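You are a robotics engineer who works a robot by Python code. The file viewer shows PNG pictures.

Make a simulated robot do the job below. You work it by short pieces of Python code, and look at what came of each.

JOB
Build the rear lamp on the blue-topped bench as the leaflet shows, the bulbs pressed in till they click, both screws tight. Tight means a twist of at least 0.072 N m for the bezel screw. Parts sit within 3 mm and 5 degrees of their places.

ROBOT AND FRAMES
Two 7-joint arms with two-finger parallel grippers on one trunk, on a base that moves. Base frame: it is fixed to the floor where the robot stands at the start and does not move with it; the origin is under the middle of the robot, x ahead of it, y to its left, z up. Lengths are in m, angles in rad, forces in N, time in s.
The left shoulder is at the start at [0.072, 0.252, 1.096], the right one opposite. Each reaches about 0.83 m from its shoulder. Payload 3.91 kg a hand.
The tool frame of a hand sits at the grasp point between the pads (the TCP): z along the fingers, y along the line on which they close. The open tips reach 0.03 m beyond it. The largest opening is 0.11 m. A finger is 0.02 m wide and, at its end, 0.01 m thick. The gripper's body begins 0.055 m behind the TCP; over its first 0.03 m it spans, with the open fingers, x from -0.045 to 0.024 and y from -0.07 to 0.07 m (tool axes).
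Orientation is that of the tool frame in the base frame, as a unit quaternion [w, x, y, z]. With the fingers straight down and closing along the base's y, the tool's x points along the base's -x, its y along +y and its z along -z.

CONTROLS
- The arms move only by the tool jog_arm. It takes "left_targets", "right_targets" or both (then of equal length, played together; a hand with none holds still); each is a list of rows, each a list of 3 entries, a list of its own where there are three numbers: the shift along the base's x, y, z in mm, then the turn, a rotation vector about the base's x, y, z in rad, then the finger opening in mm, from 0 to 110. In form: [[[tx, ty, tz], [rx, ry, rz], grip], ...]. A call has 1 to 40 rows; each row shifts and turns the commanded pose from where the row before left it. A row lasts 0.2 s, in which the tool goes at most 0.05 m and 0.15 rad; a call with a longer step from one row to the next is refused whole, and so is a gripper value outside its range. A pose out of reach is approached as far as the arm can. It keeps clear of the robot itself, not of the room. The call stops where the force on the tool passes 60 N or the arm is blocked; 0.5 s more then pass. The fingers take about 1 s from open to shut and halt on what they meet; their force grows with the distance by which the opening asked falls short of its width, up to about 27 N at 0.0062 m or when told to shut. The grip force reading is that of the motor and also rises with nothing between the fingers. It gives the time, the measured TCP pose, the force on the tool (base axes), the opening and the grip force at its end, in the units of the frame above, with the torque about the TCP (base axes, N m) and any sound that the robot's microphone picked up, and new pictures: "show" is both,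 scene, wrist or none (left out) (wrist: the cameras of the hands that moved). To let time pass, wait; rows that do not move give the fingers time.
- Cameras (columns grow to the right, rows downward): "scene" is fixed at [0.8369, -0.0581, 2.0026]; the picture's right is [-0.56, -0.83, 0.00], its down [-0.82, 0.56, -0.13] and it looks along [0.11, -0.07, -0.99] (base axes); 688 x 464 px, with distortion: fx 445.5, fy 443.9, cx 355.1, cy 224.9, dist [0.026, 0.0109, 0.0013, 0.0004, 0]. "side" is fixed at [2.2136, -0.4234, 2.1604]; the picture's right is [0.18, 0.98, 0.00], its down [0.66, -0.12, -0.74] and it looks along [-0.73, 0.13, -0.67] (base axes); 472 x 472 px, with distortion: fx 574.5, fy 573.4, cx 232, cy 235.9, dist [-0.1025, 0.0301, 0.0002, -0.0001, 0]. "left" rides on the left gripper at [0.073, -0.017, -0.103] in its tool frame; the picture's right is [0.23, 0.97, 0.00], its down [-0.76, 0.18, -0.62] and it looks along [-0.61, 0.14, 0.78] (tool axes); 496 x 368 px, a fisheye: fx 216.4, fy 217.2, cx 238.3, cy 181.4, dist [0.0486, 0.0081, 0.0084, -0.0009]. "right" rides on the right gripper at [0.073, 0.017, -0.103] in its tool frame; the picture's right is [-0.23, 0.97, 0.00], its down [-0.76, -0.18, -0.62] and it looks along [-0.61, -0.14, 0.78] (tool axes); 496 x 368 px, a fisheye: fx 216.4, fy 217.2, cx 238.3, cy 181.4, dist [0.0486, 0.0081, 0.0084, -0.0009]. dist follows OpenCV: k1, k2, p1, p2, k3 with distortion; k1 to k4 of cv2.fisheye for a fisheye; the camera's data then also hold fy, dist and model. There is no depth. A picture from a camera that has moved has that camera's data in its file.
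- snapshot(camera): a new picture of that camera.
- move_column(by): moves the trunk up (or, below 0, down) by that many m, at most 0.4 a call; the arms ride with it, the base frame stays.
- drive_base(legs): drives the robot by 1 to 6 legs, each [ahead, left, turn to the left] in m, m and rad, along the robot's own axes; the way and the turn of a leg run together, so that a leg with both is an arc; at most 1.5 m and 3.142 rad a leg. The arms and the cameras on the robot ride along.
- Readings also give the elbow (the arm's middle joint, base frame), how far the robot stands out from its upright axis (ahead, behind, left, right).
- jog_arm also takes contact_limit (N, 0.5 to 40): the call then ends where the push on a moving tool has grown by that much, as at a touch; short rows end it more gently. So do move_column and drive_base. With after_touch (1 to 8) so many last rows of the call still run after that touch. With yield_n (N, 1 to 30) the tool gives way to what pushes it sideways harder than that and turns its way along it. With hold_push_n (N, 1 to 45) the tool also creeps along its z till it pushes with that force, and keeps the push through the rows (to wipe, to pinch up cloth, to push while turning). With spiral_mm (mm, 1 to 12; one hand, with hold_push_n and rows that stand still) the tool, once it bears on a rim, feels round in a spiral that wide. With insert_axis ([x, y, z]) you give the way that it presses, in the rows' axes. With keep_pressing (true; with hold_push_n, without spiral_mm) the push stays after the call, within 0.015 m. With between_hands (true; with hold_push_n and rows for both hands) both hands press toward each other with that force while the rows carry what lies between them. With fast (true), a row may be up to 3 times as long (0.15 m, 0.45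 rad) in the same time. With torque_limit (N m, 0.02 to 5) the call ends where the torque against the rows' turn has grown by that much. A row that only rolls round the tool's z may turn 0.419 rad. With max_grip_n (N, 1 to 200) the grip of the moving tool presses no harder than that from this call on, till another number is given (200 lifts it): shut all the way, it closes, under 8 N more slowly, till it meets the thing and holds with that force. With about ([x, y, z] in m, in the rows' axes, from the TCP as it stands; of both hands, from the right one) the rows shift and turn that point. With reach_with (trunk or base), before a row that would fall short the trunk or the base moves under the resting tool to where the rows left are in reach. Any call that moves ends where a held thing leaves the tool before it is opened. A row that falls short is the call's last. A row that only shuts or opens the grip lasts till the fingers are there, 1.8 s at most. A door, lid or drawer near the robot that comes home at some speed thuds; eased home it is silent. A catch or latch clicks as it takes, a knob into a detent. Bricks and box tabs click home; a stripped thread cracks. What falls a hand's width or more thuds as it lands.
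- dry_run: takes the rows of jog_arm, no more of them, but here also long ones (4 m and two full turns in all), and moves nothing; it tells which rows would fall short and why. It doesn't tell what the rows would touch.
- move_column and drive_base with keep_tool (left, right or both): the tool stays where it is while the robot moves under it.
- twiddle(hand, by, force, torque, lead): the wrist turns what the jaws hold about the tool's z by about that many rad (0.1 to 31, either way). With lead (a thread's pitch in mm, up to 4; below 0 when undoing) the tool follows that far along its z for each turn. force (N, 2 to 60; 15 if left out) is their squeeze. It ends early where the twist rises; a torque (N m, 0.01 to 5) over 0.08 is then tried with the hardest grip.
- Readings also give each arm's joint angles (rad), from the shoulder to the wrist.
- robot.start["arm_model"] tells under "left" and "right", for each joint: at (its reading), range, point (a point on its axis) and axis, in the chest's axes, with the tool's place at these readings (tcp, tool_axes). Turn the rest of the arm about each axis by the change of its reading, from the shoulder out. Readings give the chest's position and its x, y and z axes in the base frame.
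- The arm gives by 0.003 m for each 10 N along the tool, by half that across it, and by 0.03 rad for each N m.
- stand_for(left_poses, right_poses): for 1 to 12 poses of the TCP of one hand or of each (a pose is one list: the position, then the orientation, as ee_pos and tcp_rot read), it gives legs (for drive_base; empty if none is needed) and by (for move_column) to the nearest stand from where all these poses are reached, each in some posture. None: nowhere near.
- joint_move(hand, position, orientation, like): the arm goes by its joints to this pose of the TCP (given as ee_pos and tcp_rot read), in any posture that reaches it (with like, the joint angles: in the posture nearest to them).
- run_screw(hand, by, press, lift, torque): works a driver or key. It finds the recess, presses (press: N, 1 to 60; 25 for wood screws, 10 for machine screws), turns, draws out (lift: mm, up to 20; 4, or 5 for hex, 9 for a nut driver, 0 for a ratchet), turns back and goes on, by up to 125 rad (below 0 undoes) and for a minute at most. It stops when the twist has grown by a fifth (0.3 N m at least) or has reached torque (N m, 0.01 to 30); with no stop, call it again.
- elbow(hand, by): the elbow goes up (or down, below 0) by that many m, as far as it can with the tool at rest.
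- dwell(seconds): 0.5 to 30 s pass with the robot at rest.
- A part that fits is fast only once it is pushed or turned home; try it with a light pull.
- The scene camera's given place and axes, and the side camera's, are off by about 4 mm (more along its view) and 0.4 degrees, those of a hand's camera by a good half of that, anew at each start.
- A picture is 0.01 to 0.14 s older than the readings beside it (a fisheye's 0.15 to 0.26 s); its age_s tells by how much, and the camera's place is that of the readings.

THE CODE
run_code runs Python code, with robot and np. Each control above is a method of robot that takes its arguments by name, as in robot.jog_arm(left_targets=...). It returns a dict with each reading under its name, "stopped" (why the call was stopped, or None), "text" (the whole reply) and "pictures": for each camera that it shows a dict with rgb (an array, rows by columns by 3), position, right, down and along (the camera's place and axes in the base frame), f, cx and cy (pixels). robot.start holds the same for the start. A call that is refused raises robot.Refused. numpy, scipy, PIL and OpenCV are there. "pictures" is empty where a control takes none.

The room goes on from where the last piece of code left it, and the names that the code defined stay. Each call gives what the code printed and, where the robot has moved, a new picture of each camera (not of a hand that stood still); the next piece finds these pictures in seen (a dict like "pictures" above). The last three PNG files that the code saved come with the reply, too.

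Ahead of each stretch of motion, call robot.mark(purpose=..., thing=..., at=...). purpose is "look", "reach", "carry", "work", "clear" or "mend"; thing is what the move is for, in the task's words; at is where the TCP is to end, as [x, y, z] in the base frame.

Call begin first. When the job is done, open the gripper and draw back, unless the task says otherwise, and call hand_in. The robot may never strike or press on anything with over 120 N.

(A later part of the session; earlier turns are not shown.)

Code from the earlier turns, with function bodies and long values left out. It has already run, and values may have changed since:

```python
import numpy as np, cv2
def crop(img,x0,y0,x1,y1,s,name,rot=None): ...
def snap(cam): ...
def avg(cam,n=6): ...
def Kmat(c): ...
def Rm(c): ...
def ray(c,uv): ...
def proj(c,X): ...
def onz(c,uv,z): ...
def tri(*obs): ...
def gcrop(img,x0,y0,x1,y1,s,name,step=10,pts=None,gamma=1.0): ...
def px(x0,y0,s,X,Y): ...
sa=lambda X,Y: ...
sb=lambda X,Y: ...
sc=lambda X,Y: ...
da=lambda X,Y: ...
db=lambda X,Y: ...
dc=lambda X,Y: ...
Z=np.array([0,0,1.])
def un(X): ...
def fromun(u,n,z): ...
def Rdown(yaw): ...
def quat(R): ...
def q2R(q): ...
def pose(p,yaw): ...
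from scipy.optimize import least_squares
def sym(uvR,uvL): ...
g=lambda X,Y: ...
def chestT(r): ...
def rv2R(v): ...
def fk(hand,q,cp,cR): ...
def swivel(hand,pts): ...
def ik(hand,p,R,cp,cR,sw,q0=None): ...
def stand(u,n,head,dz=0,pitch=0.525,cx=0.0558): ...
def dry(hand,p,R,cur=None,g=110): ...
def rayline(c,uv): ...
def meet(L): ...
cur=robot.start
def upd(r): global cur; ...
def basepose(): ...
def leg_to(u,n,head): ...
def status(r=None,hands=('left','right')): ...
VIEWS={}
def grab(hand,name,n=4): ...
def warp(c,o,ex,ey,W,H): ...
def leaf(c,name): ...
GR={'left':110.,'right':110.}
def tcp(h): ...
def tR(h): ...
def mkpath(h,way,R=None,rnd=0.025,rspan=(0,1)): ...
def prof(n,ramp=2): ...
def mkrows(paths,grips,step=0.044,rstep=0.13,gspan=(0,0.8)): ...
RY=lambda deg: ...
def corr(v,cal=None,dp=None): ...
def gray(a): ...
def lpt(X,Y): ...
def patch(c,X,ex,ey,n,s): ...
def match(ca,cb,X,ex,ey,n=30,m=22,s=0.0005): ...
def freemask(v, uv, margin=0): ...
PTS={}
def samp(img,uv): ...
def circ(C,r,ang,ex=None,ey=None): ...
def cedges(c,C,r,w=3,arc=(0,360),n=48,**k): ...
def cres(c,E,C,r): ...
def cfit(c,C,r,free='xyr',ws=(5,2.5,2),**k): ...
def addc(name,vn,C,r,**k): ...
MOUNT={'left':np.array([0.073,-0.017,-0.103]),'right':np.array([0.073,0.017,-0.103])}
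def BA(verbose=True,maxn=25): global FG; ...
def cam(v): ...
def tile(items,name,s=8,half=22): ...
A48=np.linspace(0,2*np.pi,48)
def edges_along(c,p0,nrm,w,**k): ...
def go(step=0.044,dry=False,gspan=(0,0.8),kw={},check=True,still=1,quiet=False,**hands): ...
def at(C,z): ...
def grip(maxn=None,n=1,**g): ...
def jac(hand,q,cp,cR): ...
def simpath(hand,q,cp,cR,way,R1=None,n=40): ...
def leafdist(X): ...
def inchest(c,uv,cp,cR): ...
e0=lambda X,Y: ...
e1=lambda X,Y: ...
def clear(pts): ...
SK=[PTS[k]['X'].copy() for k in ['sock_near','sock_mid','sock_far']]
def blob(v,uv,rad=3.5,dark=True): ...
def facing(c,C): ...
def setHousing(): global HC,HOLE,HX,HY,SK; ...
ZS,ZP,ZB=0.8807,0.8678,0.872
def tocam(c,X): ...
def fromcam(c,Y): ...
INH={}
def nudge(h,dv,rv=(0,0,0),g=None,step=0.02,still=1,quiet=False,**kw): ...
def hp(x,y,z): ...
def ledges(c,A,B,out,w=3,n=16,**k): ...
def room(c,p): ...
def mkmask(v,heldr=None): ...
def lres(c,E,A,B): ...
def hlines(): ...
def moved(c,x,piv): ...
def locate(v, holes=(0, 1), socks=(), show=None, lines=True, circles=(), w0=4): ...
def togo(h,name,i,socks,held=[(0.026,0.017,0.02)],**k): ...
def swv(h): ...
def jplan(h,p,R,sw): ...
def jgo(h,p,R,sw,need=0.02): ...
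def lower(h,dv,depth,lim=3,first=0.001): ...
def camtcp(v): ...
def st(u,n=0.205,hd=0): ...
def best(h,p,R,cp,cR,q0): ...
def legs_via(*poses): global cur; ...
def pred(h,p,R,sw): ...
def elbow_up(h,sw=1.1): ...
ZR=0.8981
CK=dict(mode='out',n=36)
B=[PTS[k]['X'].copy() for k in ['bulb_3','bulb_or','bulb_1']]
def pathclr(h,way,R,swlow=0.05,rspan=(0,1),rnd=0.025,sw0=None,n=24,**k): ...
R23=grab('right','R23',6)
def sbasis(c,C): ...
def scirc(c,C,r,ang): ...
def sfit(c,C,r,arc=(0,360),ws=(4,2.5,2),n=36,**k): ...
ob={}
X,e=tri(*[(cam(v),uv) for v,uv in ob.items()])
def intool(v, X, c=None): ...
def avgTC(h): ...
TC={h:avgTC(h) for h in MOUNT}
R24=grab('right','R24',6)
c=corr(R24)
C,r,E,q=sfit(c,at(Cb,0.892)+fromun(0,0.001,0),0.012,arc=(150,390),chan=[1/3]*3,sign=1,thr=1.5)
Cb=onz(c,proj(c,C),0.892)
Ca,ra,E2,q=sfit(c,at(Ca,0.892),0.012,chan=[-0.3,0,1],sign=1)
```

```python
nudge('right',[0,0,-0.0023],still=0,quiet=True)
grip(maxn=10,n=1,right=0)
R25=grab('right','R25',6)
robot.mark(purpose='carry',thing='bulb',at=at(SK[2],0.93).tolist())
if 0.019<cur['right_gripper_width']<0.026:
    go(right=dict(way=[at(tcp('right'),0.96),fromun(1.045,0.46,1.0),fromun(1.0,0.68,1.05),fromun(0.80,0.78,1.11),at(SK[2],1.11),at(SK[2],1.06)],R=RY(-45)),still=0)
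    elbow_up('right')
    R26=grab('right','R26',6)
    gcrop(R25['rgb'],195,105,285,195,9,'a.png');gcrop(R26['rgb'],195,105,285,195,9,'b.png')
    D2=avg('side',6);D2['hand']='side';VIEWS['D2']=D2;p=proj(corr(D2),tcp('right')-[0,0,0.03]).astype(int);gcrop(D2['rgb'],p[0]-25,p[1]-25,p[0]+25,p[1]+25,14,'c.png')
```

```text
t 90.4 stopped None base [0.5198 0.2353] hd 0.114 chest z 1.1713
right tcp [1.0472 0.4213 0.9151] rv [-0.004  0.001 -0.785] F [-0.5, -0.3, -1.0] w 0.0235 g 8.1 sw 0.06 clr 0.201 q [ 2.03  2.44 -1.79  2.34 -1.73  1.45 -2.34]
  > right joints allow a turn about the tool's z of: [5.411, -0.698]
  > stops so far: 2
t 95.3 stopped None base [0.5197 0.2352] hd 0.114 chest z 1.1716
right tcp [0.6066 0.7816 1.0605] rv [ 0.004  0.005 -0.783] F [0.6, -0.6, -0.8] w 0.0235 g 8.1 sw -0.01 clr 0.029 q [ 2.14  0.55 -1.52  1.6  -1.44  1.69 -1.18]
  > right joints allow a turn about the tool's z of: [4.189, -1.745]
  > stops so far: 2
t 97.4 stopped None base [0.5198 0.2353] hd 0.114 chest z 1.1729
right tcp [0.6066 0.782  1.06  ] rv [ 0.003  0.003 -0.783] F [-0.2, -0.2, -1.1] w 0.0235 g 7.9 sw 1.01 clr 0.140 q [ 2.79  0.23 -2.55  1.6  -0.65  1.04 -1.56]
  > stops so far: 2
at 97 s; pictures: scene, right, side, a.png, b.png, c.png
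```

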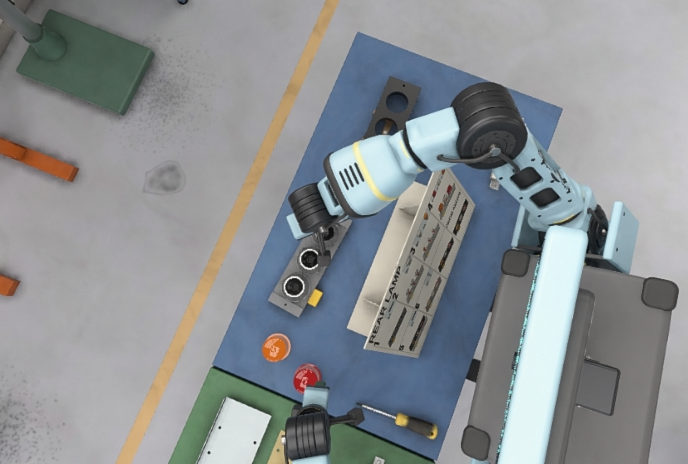

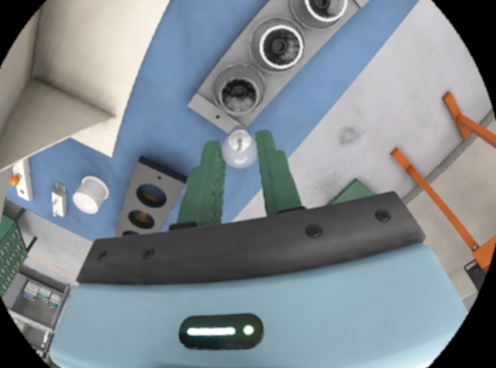

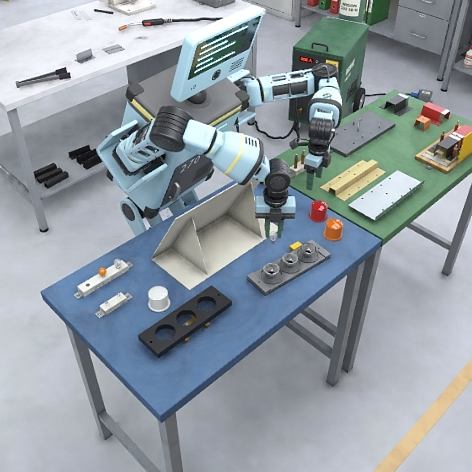

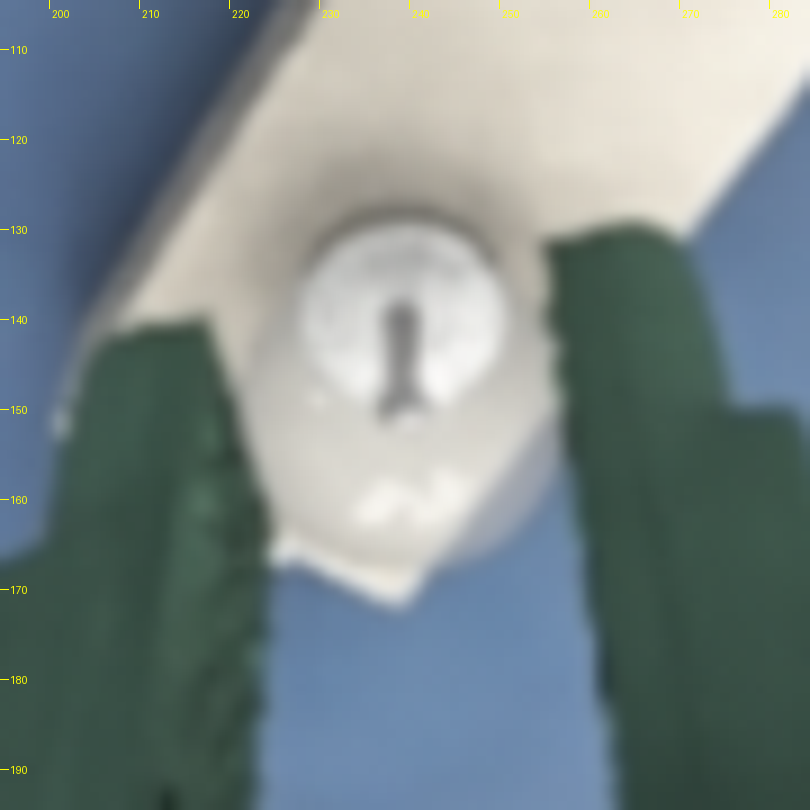

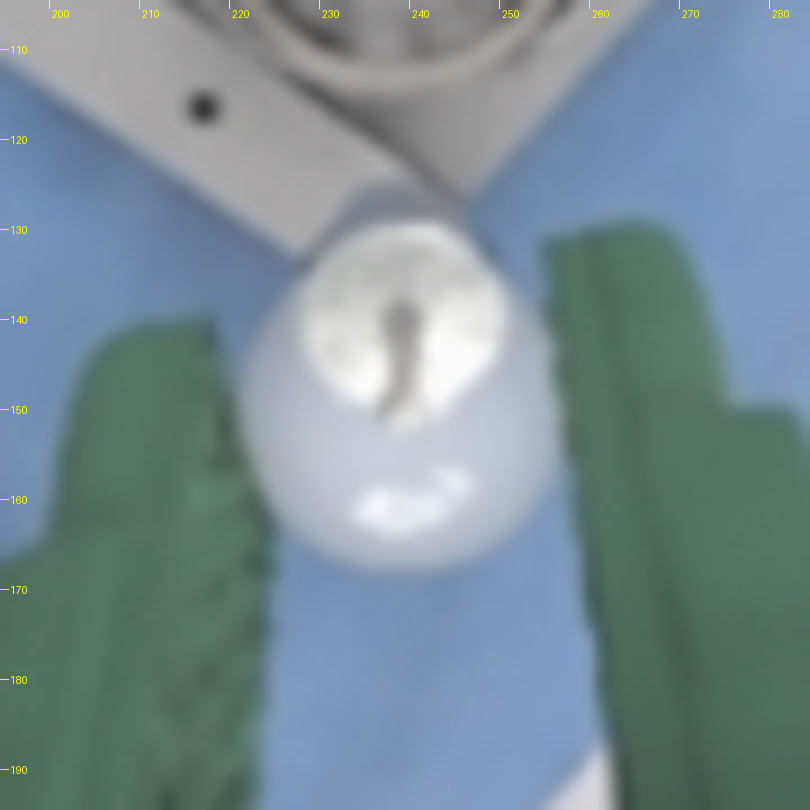

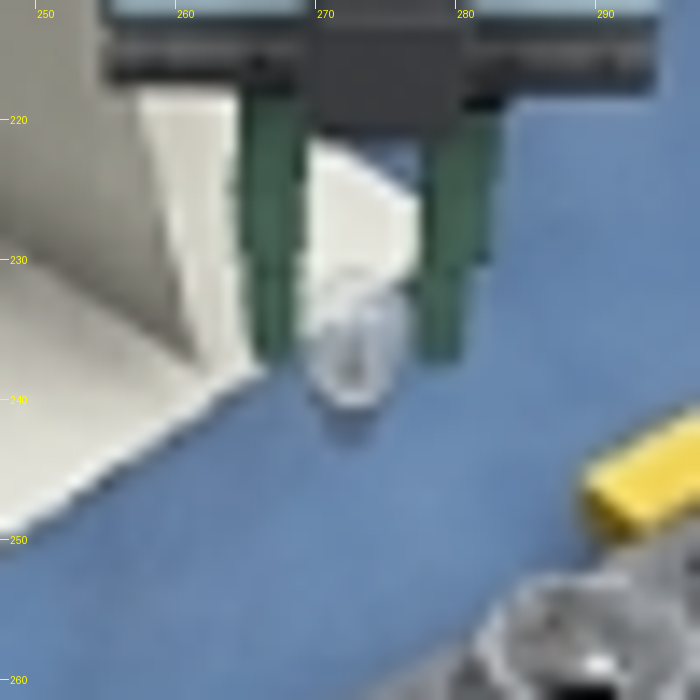

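```python
c=corr(R25);c6=corr(R26)
G0=at(onz(c,(239,149.5),0.892),0.892);G6=fromcam(c6,tocam(c,G0))
G6,r,E,q=sfit(c6,G6,0.012,arc=(190,350),chan=[1,0,-0.3],sign=-1,thr=1.5,n=24,ws=(2,1.5));print('globe',intool('R26',G6),r,q)
G0=onz(c,proj(c6,G6),0.892);print(intool('R25',G0),un(G0))
for zz in [0.874,0.877,0.880]:
    C,rr,E2,q=cfit(c,onz(c,(239.2,140),zz),0.008,ws=(2,1.5),chan=[1/3]*3,sign=-1);print('disc',zz,un(C-G0),rr,q)
for rb in [0.0055,0.006,0.0065]:
    d=ray(c,(238.5,124.3));dh=d[:2]/np.linalg.norm(d[:2]);dist=(G0-c['position'])[:2]@dh-rb;print('foot',rb,c['position'][2]+d[2]*dist/np.linalg.norm(d[:2])-0.892)
gcrop(R26['rgb'],210,115,270,175,14,'a.png',pts=np.r_[E,E2])
c=cam('L8');
for rr in [0.007]:
    print(cfit(c,SK[0],rr,ws=(1.5,1),chan=[1/3]*3,sign=1,arc=(facing(c,SK[0])+90,facing(c,SK[0])+270))[:2])
c=corr(VIEWS['R22']);C,rr,E,q=cfit(c,onz(c,(318,55),ZS),0.007,ws=(2,1.5),chan=[1/3]*3,sign=1);print('socket bore',rr,q)
gcrop(VIEWS['R22']['rgb'],295,32,345,82,16,'b.png',pts=E,gamma=0.6)
```

```text
globe [0.0011 0.0009 0.0232] 0.012062273148080244 (24, np.float64(0.12))
[0.0011 0.0009 0.0233] [1.0454 0.421  0.892 ]
disc 0.874 [ 0.0015  0.001  -0.018 ] 0.008316423962921253 (44, 46, 0.18)
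disc 0.877 [ 0.0002  0.0001 -0.015 ] 0.00814270414210896 (44, 46, 0.18)
disc 0.88 [-0.0011 -0.0007 -0.012 ] 0.007968885101562215 (44, 46, 0.18)
foot 0.0055 -0.029930306596557044
foot 0.006 -0.02876732815227756
foot 0.0065 -0.027604349707998188
(array([0.9167, 0.0679, 0.8807]), np.float64(0.006853170166780289))
socket bore 0.006899921017195793 (48, 48, 0.1)
at 97 s; pictures: a.png, b.png
```

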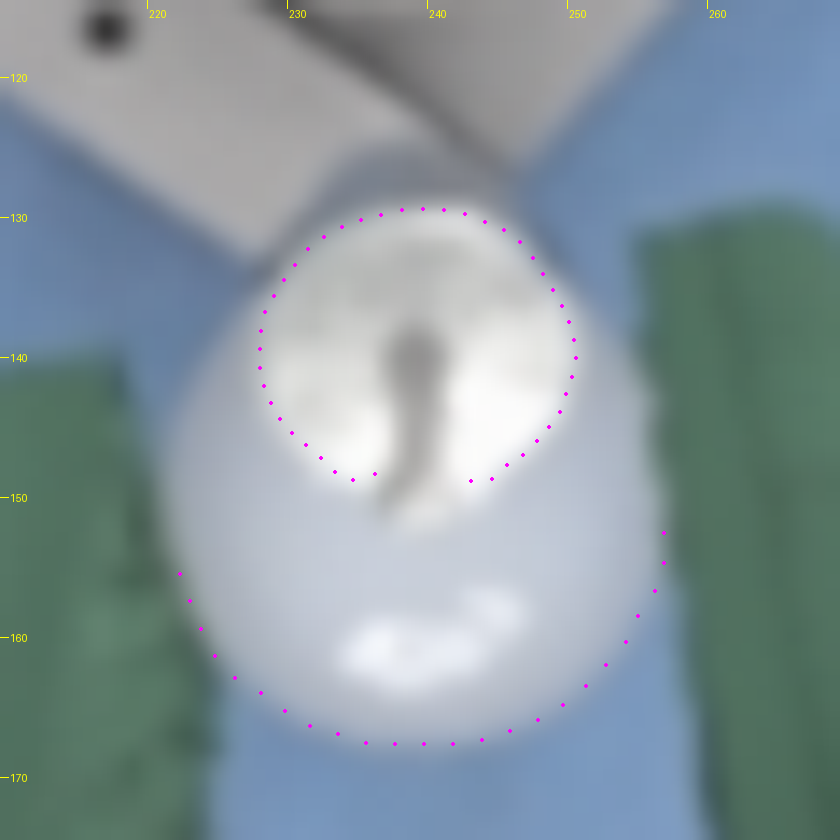

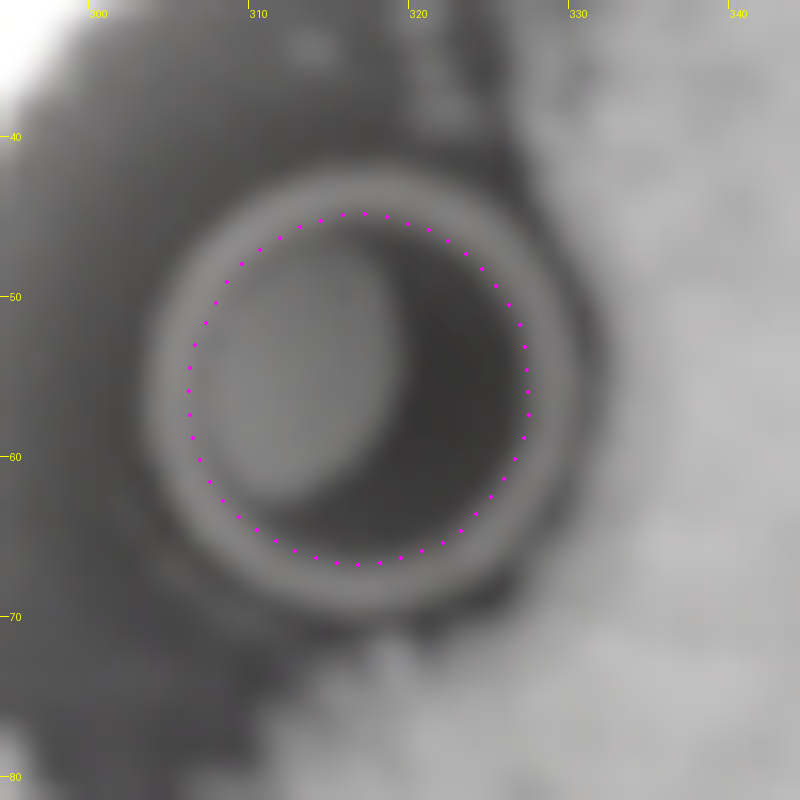

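```python
INH['right']=dict(G=tocam(c,G0) if False else tocam(corr(R25),G0),ax=Rm(corr(R25))@Z)
BH=[(0.013,0.011,0.036),(0.008,0.036,0.053)]
mkmask('R26',BH);c=locate('R26',socks=(),show='a.png')
RIM={}
def fitrims(c,idx,ws=(3,2,1.5)):
    for i in idx:
        C,r,E,q=cfit(c,RIM[i][0] if i in RIM else at(SK[i],ZR),0.025,mode='out',ws=ws);RIM[i]=(C,r);print('rim',i,un(C-SK[i])[:2]*1e3,round(r,4),q)
def bores(c,idx):
    for i in idx:
        C,r,E,q=cfit(c,SK[i],0.0069,ws=(1.5,1.2),chan=[1/3]*3,sign=1,thr=1.5);print('bore',i,un(C-SK[i])[:2]*1e3,round(r,4),q)
fitrims(c,[1,2]);bores(c,[1,2])
def bfoot(c,h='right'):
    G=fromcam(c,INH[h]['G']);ax=Rm(c).T@INH[h]['ax'];return G-0.0285*ax,ax
F,ax=bfoot(c);dv=SK[2]-F;print(un(dv)*1e3,un(ax))
nudge('right',dv+[0,0,0.005],step=0.04,still=3)
def btogo(name,i,rims,**k):
    grab('right',name,6);mkmask(name,BH);c=locate(name,circles=[(RIM[j][0],RIM[j][1],CK) for j in rims],**k);F,ax=bfoot(c);dv=SK[i]-F;print('to go',un(dv)*1e3,'axis',un(ax))
    gcrop(VIEWS[name]['rgb'],195,95,285,185,9,'b.png',pts=np.r_[proj(c,circ(SK[i],0.0089,A48)),proj(c,circ(F,0.006,A48[::2]))],gamma=0.6);return dv,c
dv,c=btogo('R27',2,[1],show='a.png');bores(c,[1])
```

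```text
R26 hand is off its reading by [-1.13 -2.98  3.09] [ 0.6 -0.  -1.6] med res 0.09 n 58
rim 1 [ 0.2402 -0.0691] 0.0255 (48, 48, 0.13)
rim 2 [1.4482 0.111 ] 0.0256 (38, 46, 0.28)
bore 1 [0.0217 0.2308] 0.0067 (39, 39, 0.17)
bore 2 [0.8979 0.3961] 0.0066 (40, 40, 0.22)
[   1.8204    2.9005 -130.3836] [ 0.0004 -0.0108  0.9999]
t 99.7 stopped None base [0.5198 0.2353] hd 0.114 chest z 1.1697
right tcp [0.6083 0.7823 0.9348] rv [ 0.006  0.005 -0.781] F [-0.3, -0.1, -0.3] w 0.0235 g 7.9 sw 0.73 clr 0.066 q [ 2.44  0.36 -2.36  1.62 -1.1   0.99 -1.29]
  > right joints allow a turn about the tool's z of: [4.363, -1.745]
  > stops so far: 2
R27 hand is off its reading by [ 0.7  -2.7   1.59] [ 5.9 -3.8 -0. ] med res 0.11 n 78
to go [-0.1204  0.9693 -2.9404] axis [ 0.0026 -0.0151  0.9999]
bore 1 [0.0115 0.0294] 0.007 (48, 48, 0.08)
at 100 s; pictures: scene, right, side, a.png, b.png
```

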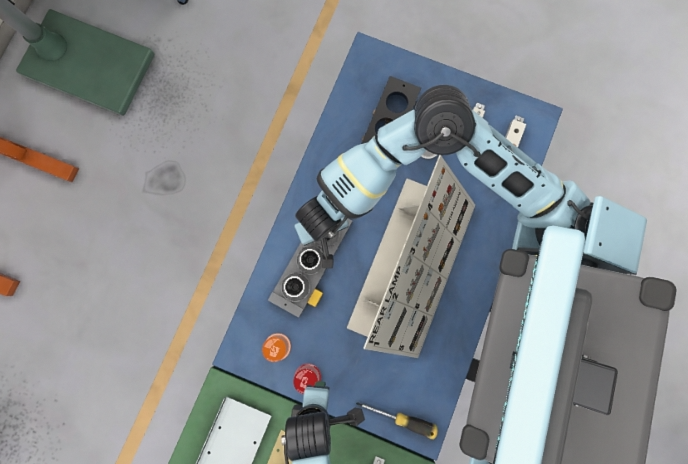

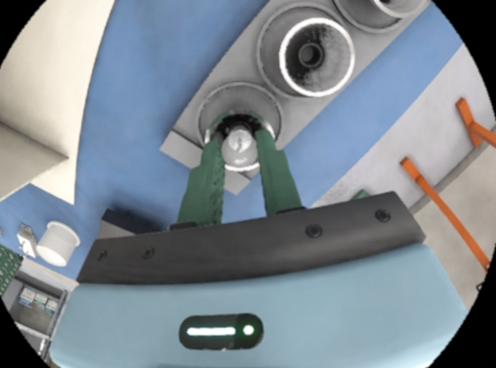

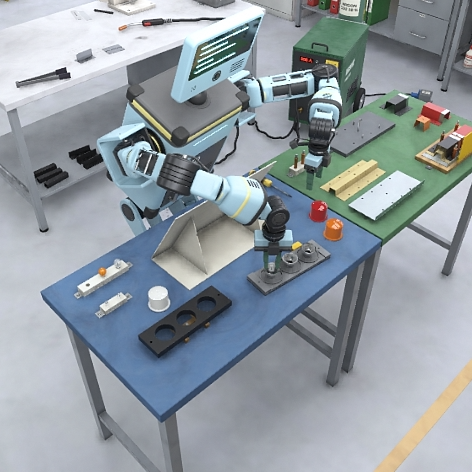

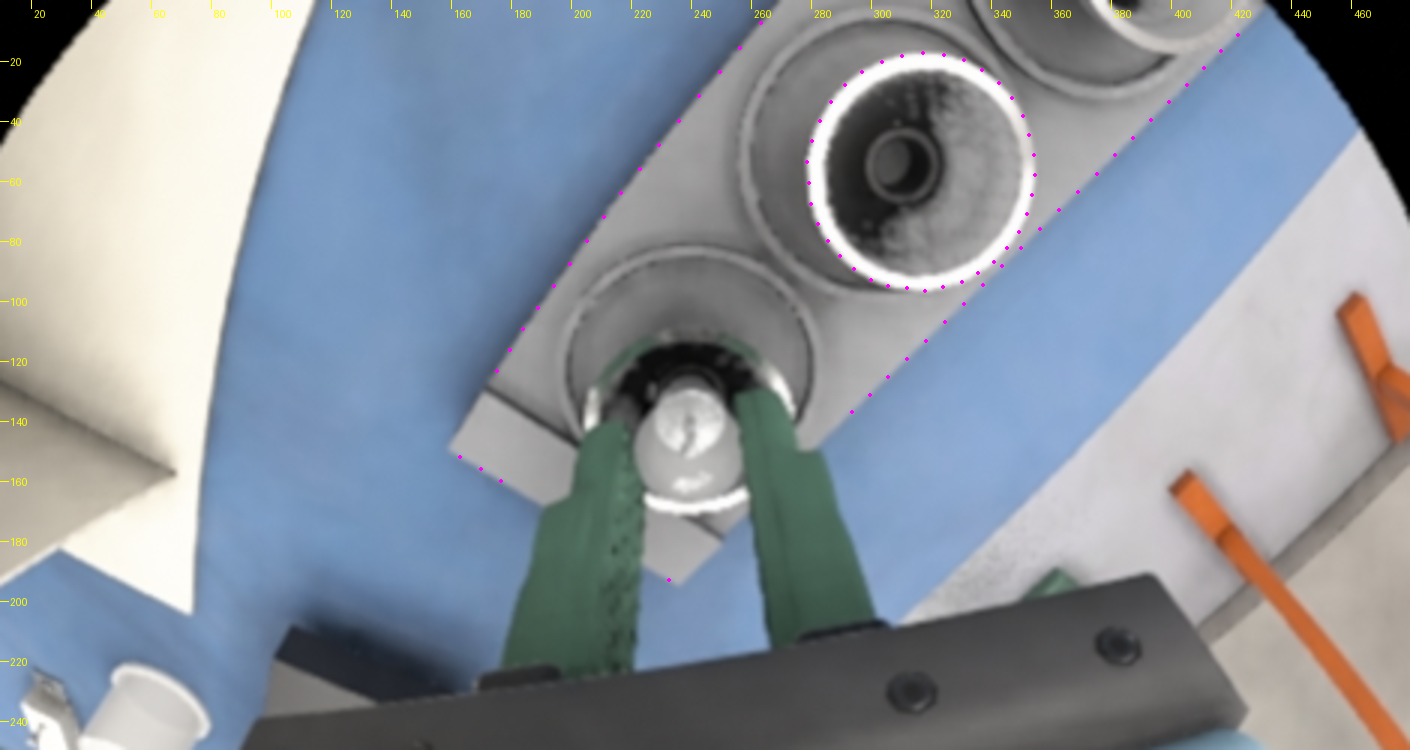

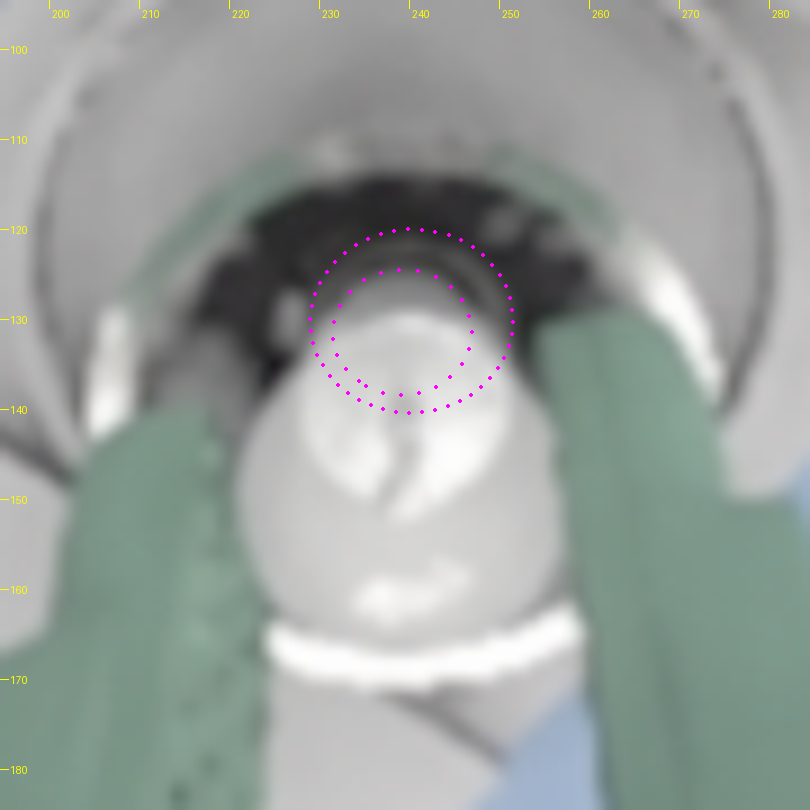

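```python
nudge('right',[dv[0],dv[1],-0.0008],still=3)
dv,c=btogo('R28',2,[1])
if np.hypot(dv[0],dv[1])<0.0006:
    rows=[[[dv[0]*1e3,dv[1]*1e3,-1.0],[0,0,0],0]]+[[[0,0,-2.0],[0,0,0],0]]*4+[[[0,0,0],[0,0,0],0]]*2
    upd(robot.jog_arm(right_targets=rows,contact_limit=5));status(hands=('right',))
    if cur['stopped']: upd(robot.dwell(seconds=0.5));status(hands=('right',))
    dv,c=btogo('R29',2,[1])
```

```text
t 101.0 stopped None base [0.5198 0.2353] hd 0.114 chest z 1.1686
right tcp [0.608  0.7847 0.9326] rv [ 0.006  0.005 -0.781] F [0.3, -0.4, -0.8] w 0.0235 g 8.6 sw 0.70 clr 0.064 q [ 2.43  0.37 -2.33  1.62 -1.13  1.01 -1.28]
  > right joints allow a turn about the tool's z of: [4.363, -1.745]
  > stops so far: 2
R28 hand is off its reading by [ 0.19 -3.23  0.49] [ 4.6 -1.6  0.9] med res 0.1 n 78
to go [-0.1186 -0.6391 -2.7475] axis [ 0.0025 -0.0152  0.9999]
at 101 s; pictures: scene, side, b.png
```

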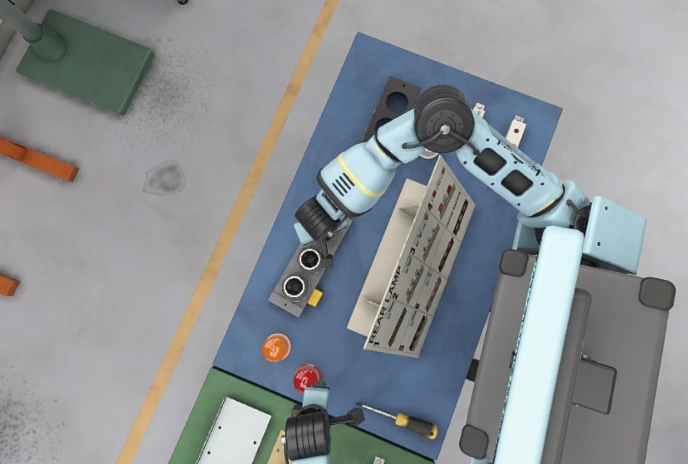

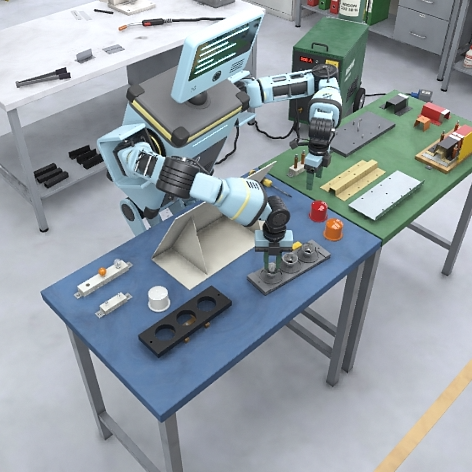

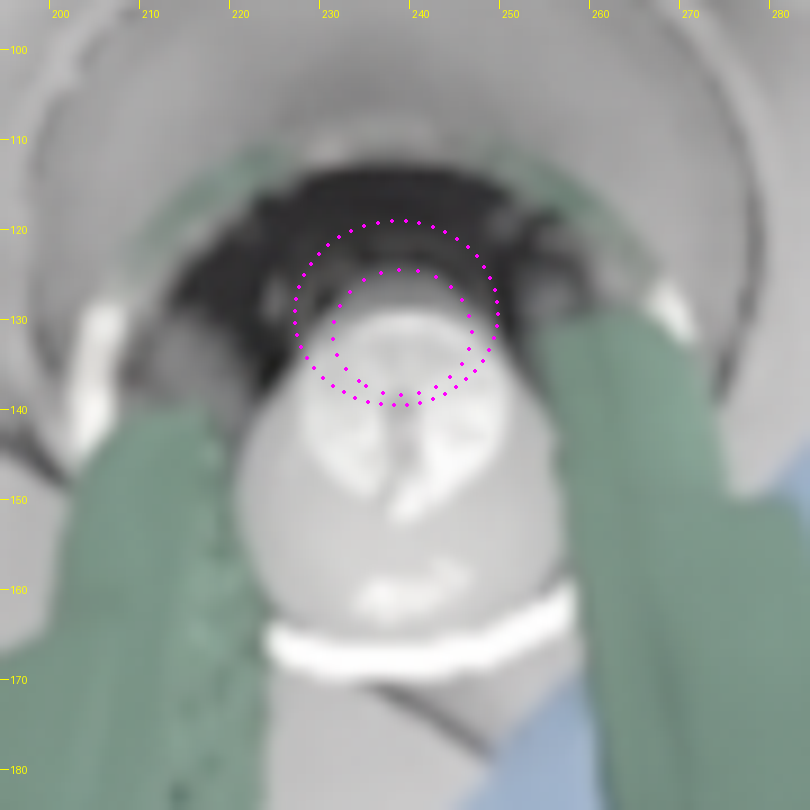

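```python
rows=[[[dv[0]*500,dv[1]*500,-1.0],[0,0,0],0]]+[[[0,0,-1.8],[0,0,0],0]]*4+[[[0,0,0],[0,0,0],0]]*2
upd(robot.jog_arm(right_targets=rows,contact_limit=5));status(hands=('right',))
if cur['stopped']: upd(robot.dwell(seconds=0.5));status(hands=('right',))
dv,c=btogo('R29',2,[1])
```

```text
t 102.9 stopped None base [0.5198 0.2353] hd 0.114 chest z 1.1716
right tcp [0.6071 0.7852 0.9251] rv [ 0.002 -0.001 -0.783] F [-0.2, -0.5, 0.4] w 0.0235 g 8.6 sw 0.57 clr 0.056 q [ 2.33  0.42 -2.22  1.6  -1.24  1.08 -1.25]
  > right joints allow a turn about the tool's z of: [4.363, -1.745]
  > stops so far: 2
R29 hand is off its reading by [ 0.65 -2.35  2.34] [ 4.1 -2.1 -0.8] med res 0.09 n 77
to go [-0.6485 -0.963   4.9042] axis [ 0.0019 -0.0106  0.9999]
at 103 s; pictures: scene, right, side, b.png
```

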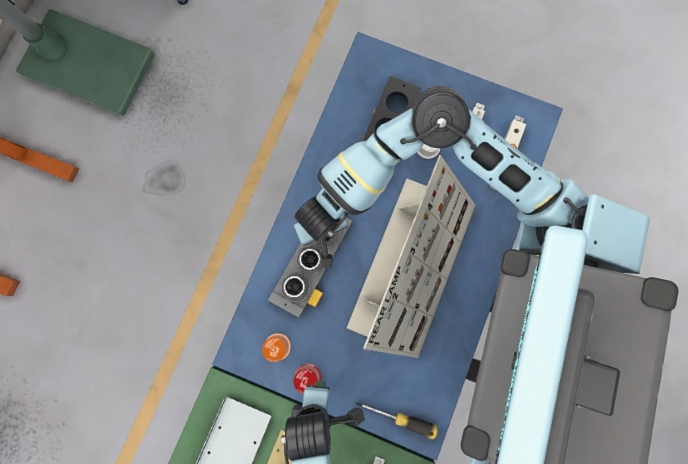

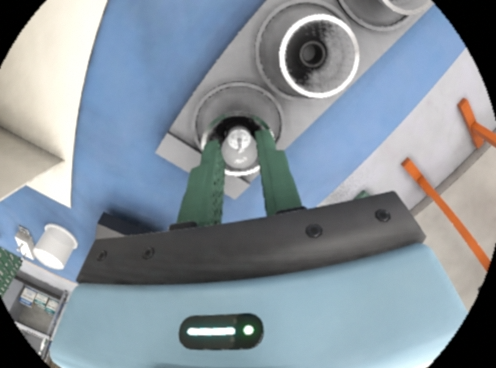

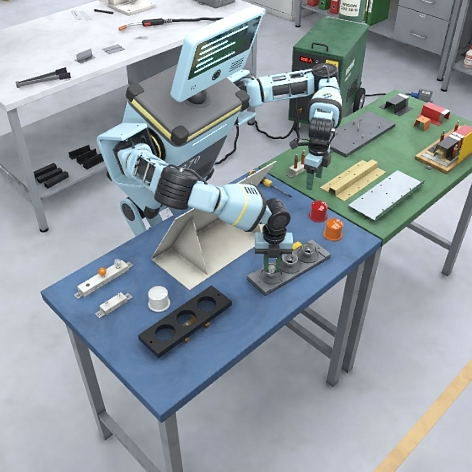

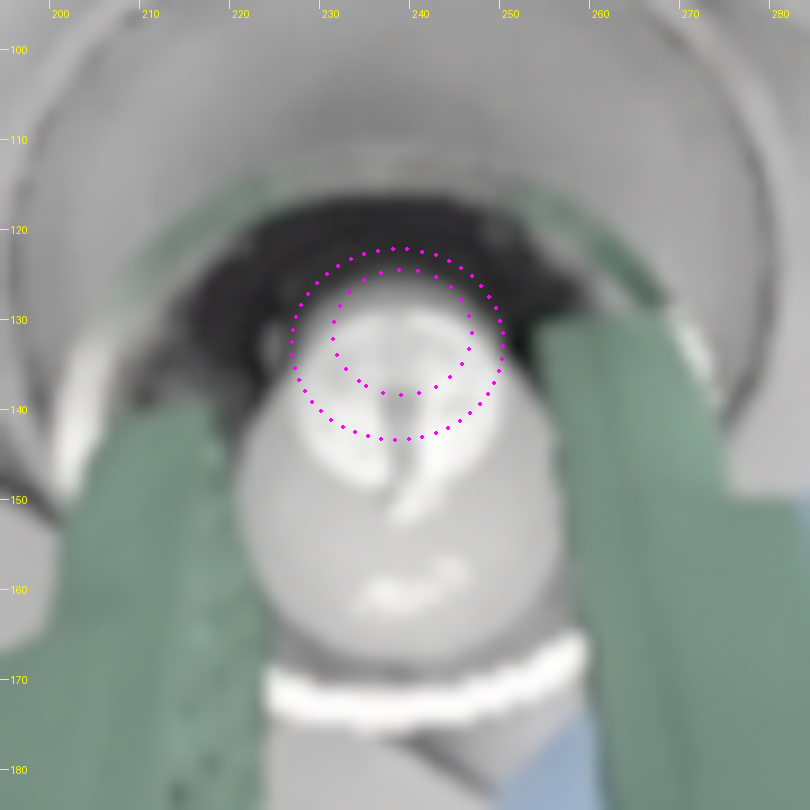

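```python
robot.mark(purpose='work',thing='bulb',at=at(SK[2],0.92).tolist())
rows=[[[dv[0]*700,dv[1]*700,-1.0],[0,0,0],0]]+[[[0,0,-1.3],[0,0,0],0]]*3+[[[0,0,0],[0,0,0],0]]*3
upd(robot.jog_arm(right_targets=rows,contact_limit=4));status(hands=('right',))
if cur['stopped']: upd(robot.dwell(seconds=0.5));status(hands=('right',))
dv,c=btogo('R30',2,[1])
```

```text
t 104.2 stopped stopped in row 4 (right hand): the force on the tool changed by as much as was asked; the commanded pose now lies on the row's line, as far along as the tool got base [0.5198 0.2353] hd 0.114 chest z 1.1716
right tcp [0.6077 0.7856 0.9256] rv [ 0.002 -0.001 -0.783] F [0.1, -0.3, 0.8] w 0.0235 g 8.6 sw 0.57 clr 0.056 q [ 2.33  0.42 -2.21  1.6  -1.24  1.08 -1.24]
  > right joints allow a turn about the tool's z of: [4.363, -1.745]
  > stops so far: 2
  > stopped in row 4 (right hand): the force on the tool changed by as much as was asked; the commanded pose now lies on the row's line, as far along as the tool got
t 104.7 stopped None base [0.5198 0.2353] hd 0.114 chest z 1.1716
right tcp [0.6078 0.7855 0.9256] rv [ 0.002 -0.001 -0.783] F [1.0, -0.2, 0.7] w 0.0235 g 8.0 sw 0.57 clr 0.056 q [ 2.33  0.42 -2.21  1.6  -1.24  1.08 -1.24]
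  > stops so far: 2
R30 hand is off its reading by [ 0.23 -2.48  0.64] [ 6.5 -2.7  0.1] med res 0.11 n 78
to go [-0.2473 -0.4435  5.1184] axis [ 0.     -0.0116  0.9999]
at 105 s; pictures: scene, side, b.png
```

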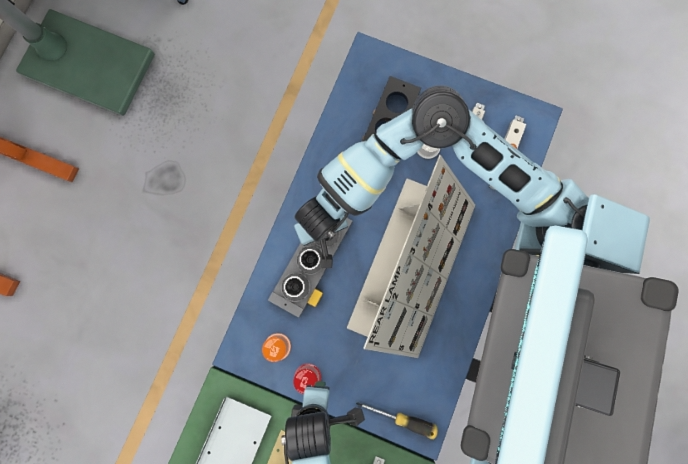

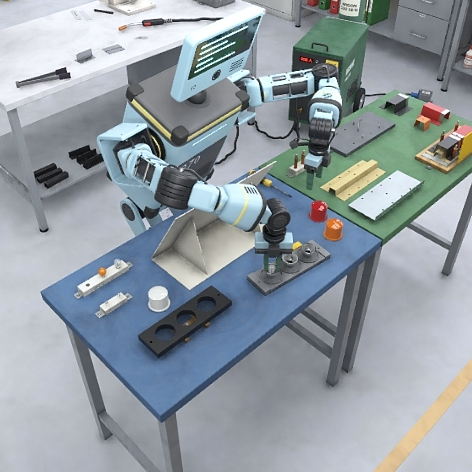

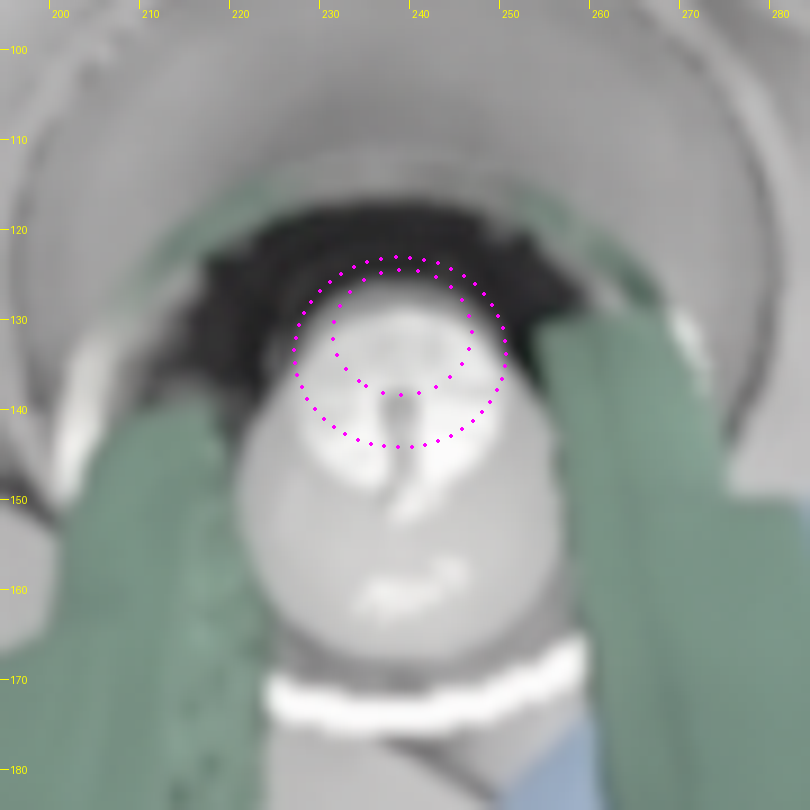

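```python
rows=[[[0,0,0.8],[0,0,0],31],[[0,0,0],[0,0,0],31],[[0,0,8],[0,0,0],31],[[0,0,12],[0,0,0],31],[[0,0,6],[0,0,0],31],[[0,0,0],[0,0,0],0],[[0,0,0],[0,0,0],0]]
upd(robot.jog_arm(right_targets=rows,max_grip_n=20));GR['right']=0.;status(hands=('right',))
grab('right','R31',6);mkmask('R31');c=locate('R31',circles=[(RIM[1][0],RIM[1][1],CK)])
gcrop(VIEWS['R31']['rgb'],195,75,285,165,10,'b.png',pts=np.r_[proj(c,scirc(c,at(SK[2],0.8975),0.012,A48))],gamma=0.8)
def tipw(v,c):
    V=VIEWS[v];h=V['hand'];c0=corr(V);X=V['position']+Rm(V).T@(TC[h].T@(np.array([0.0005,0.0005,0.0287])-MOUNT[h]));return fromcam(c,tocam(c0,X))
print('tip',un(tipw('R31',c)-at(SK[2],0)))
```

```text
t 107.4 stopped None base [0.5198 0.2353] hd 0.114 chest z 1.1716
right tcp [0.6081 0.7835 0.9537] rv [ 0.003  0.001 -0.783] F [0.2, 0.6, 0.4] w 0.0 g 4.6 sw 0.56 clr 0.066 q [ 2.37  0.44 -2.19  1.62 -1.22  1.13 -1.25]
  > right joints allow a turn about the tool's z of: [4.363, -1.745]
  > stops so far: 2
R31 hand is off its reading by [ 0.8  -3.48  1.04] [ 5.2 -0.2 -0.1] med res 0.08 n 84
tip [ 0.0014 -0.0003  0.9255]
at 107 s; pictures: scene, right, side, b.png
```

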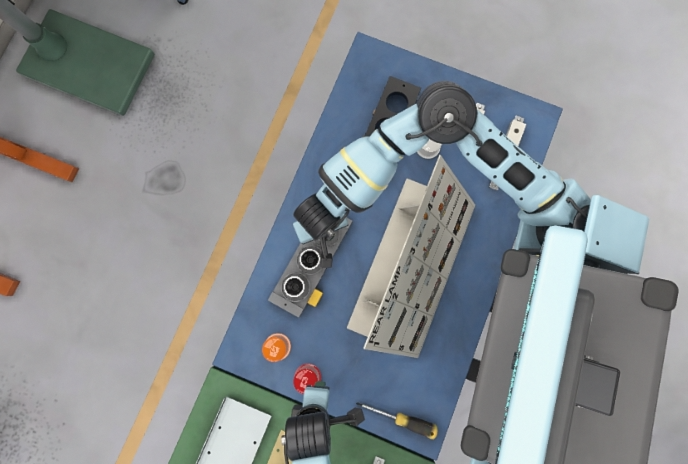

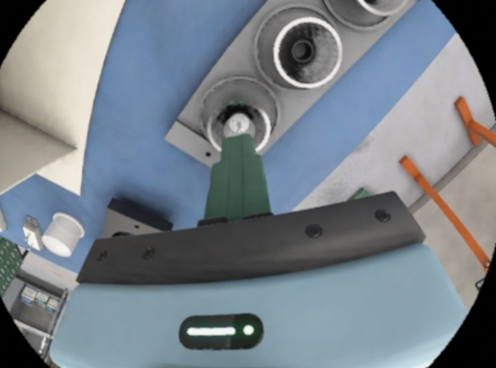

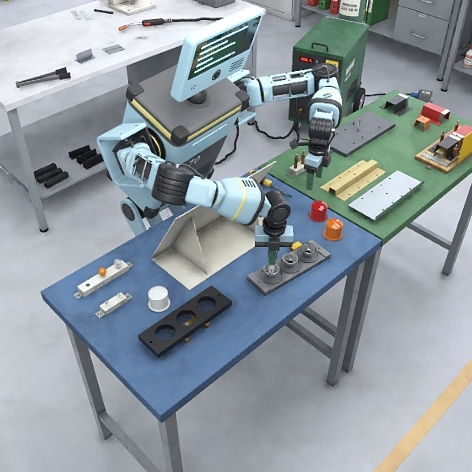

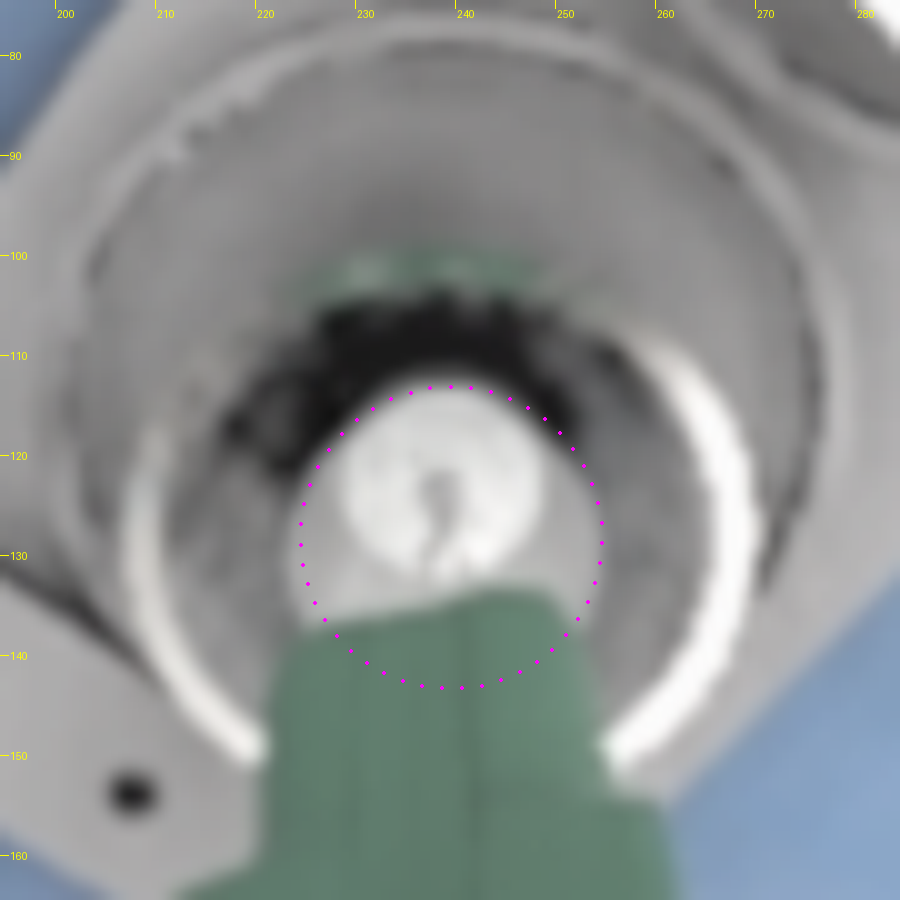

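```python
d0=fromun(-0.001,0.0003,-0.004)*1e3
rows=[[d0.tolist(),[0,0,0],0],[[0,0,-4],[0,0,0],0]]+[[[0,0,-1.5],[0,0,0],0]]*9+[[[0,0,0],[0,0,0],0]]*2
upd(robot.jog_arm(right_targets=rows,contact_limit=14));status(hands=('right',))
```

```text
t 110.3 stopped stopped in row 12 (right hand): the force on the tool changed by as much as was asked; the commanded pose now lies on the row's line, as far along as the tool got base [0.5197 0.2352] hd 0.114 chest z 1.1716
right tcp [0.6055 0.7854 0.9393] rv [ 0.004 -0.001 -0.783] F [-0.1, -1.0, 2.7] w 0.0 g 5.3 sw 0.55 clr 0.060 q [ 2.34  0.43 -2.19  1.6  -1.24  1.12 -1.25]
  > right joints allow a turn about the tool's z of: [4.363, -1.745]
  > heard: snap
  > stops so far: 2
  > stopped in row 12 (right hand): the force on the tool changed by as much as was asked; the commanded pose now lies on the row's line, as far along as the tool got
at 110 s; pictures: scene, right, side
```

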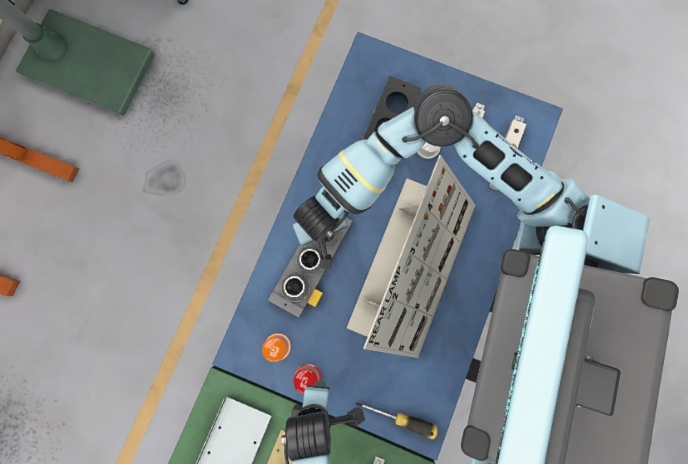

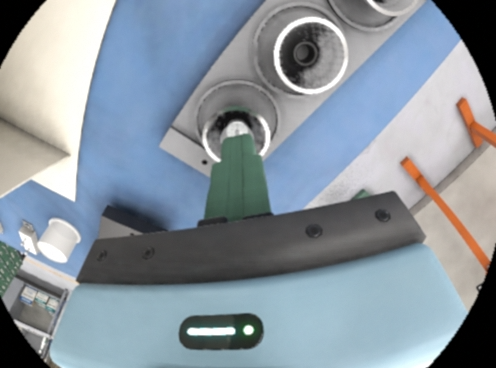

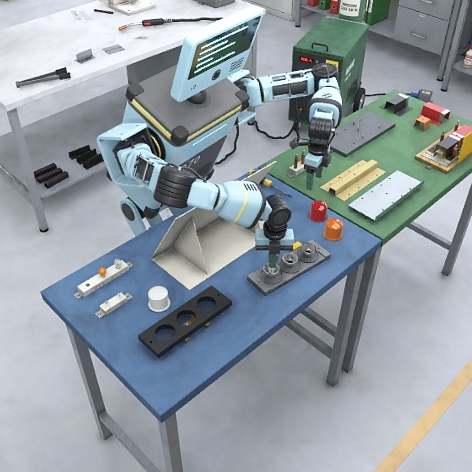

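```python
BA_=fromun(0.9893,0.422,0.892)
way=[at(tcp('right'),1.11),fromun(0.80,0.78,1.11),fromun(1.0,0.68,1.05),fromun(1.03,0.47,0.97),fromun(1.0,0.433,0.937),at(BA_,0.915)]
go(dry=True,right=dict(way=way,R=RY(-45),g=36,rnd=0.01))
for z in [0.915,0.925,0.935,0.95]:
    go(dry=True,right=dict(way=way[:-1]+[at(BA_,z)],R=RY(-45),g=36,rnd=0.01),still=2)
```

```text
24 rows: every row is in reach
25 rows: every row is in reach
25 rows: right hand would fall short: row 23 (row 23: joint 4 at its end (1 is at the shoulder); short by 0.006 m and 0.0 rad; the last pose is in reach with the trunk moved by 0.05 m; with reach_with the robot looks for a place from which the rows are in reach)
25 rows: right hand would fall short: row 23 (row 23: joint 4 at its end (1 is at the shoulder); short by 0.007 m and 0.0 rad; the last pose is in reach with the trunk moved by 0.05 m; with reach_with the robot looks for a place from which the rows are in reach)
25 rows: right hand would fall short: row 23 (row 23: joint 4 at its end (1 is at the shoulder); short by 0.009 m and 0.0 rad; the last pose is in reach with the trunk moved by 0.05 m; with reach_with the robot looks for a place from which the rows are in reach)
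at 110 s; pictures: scene, side
```

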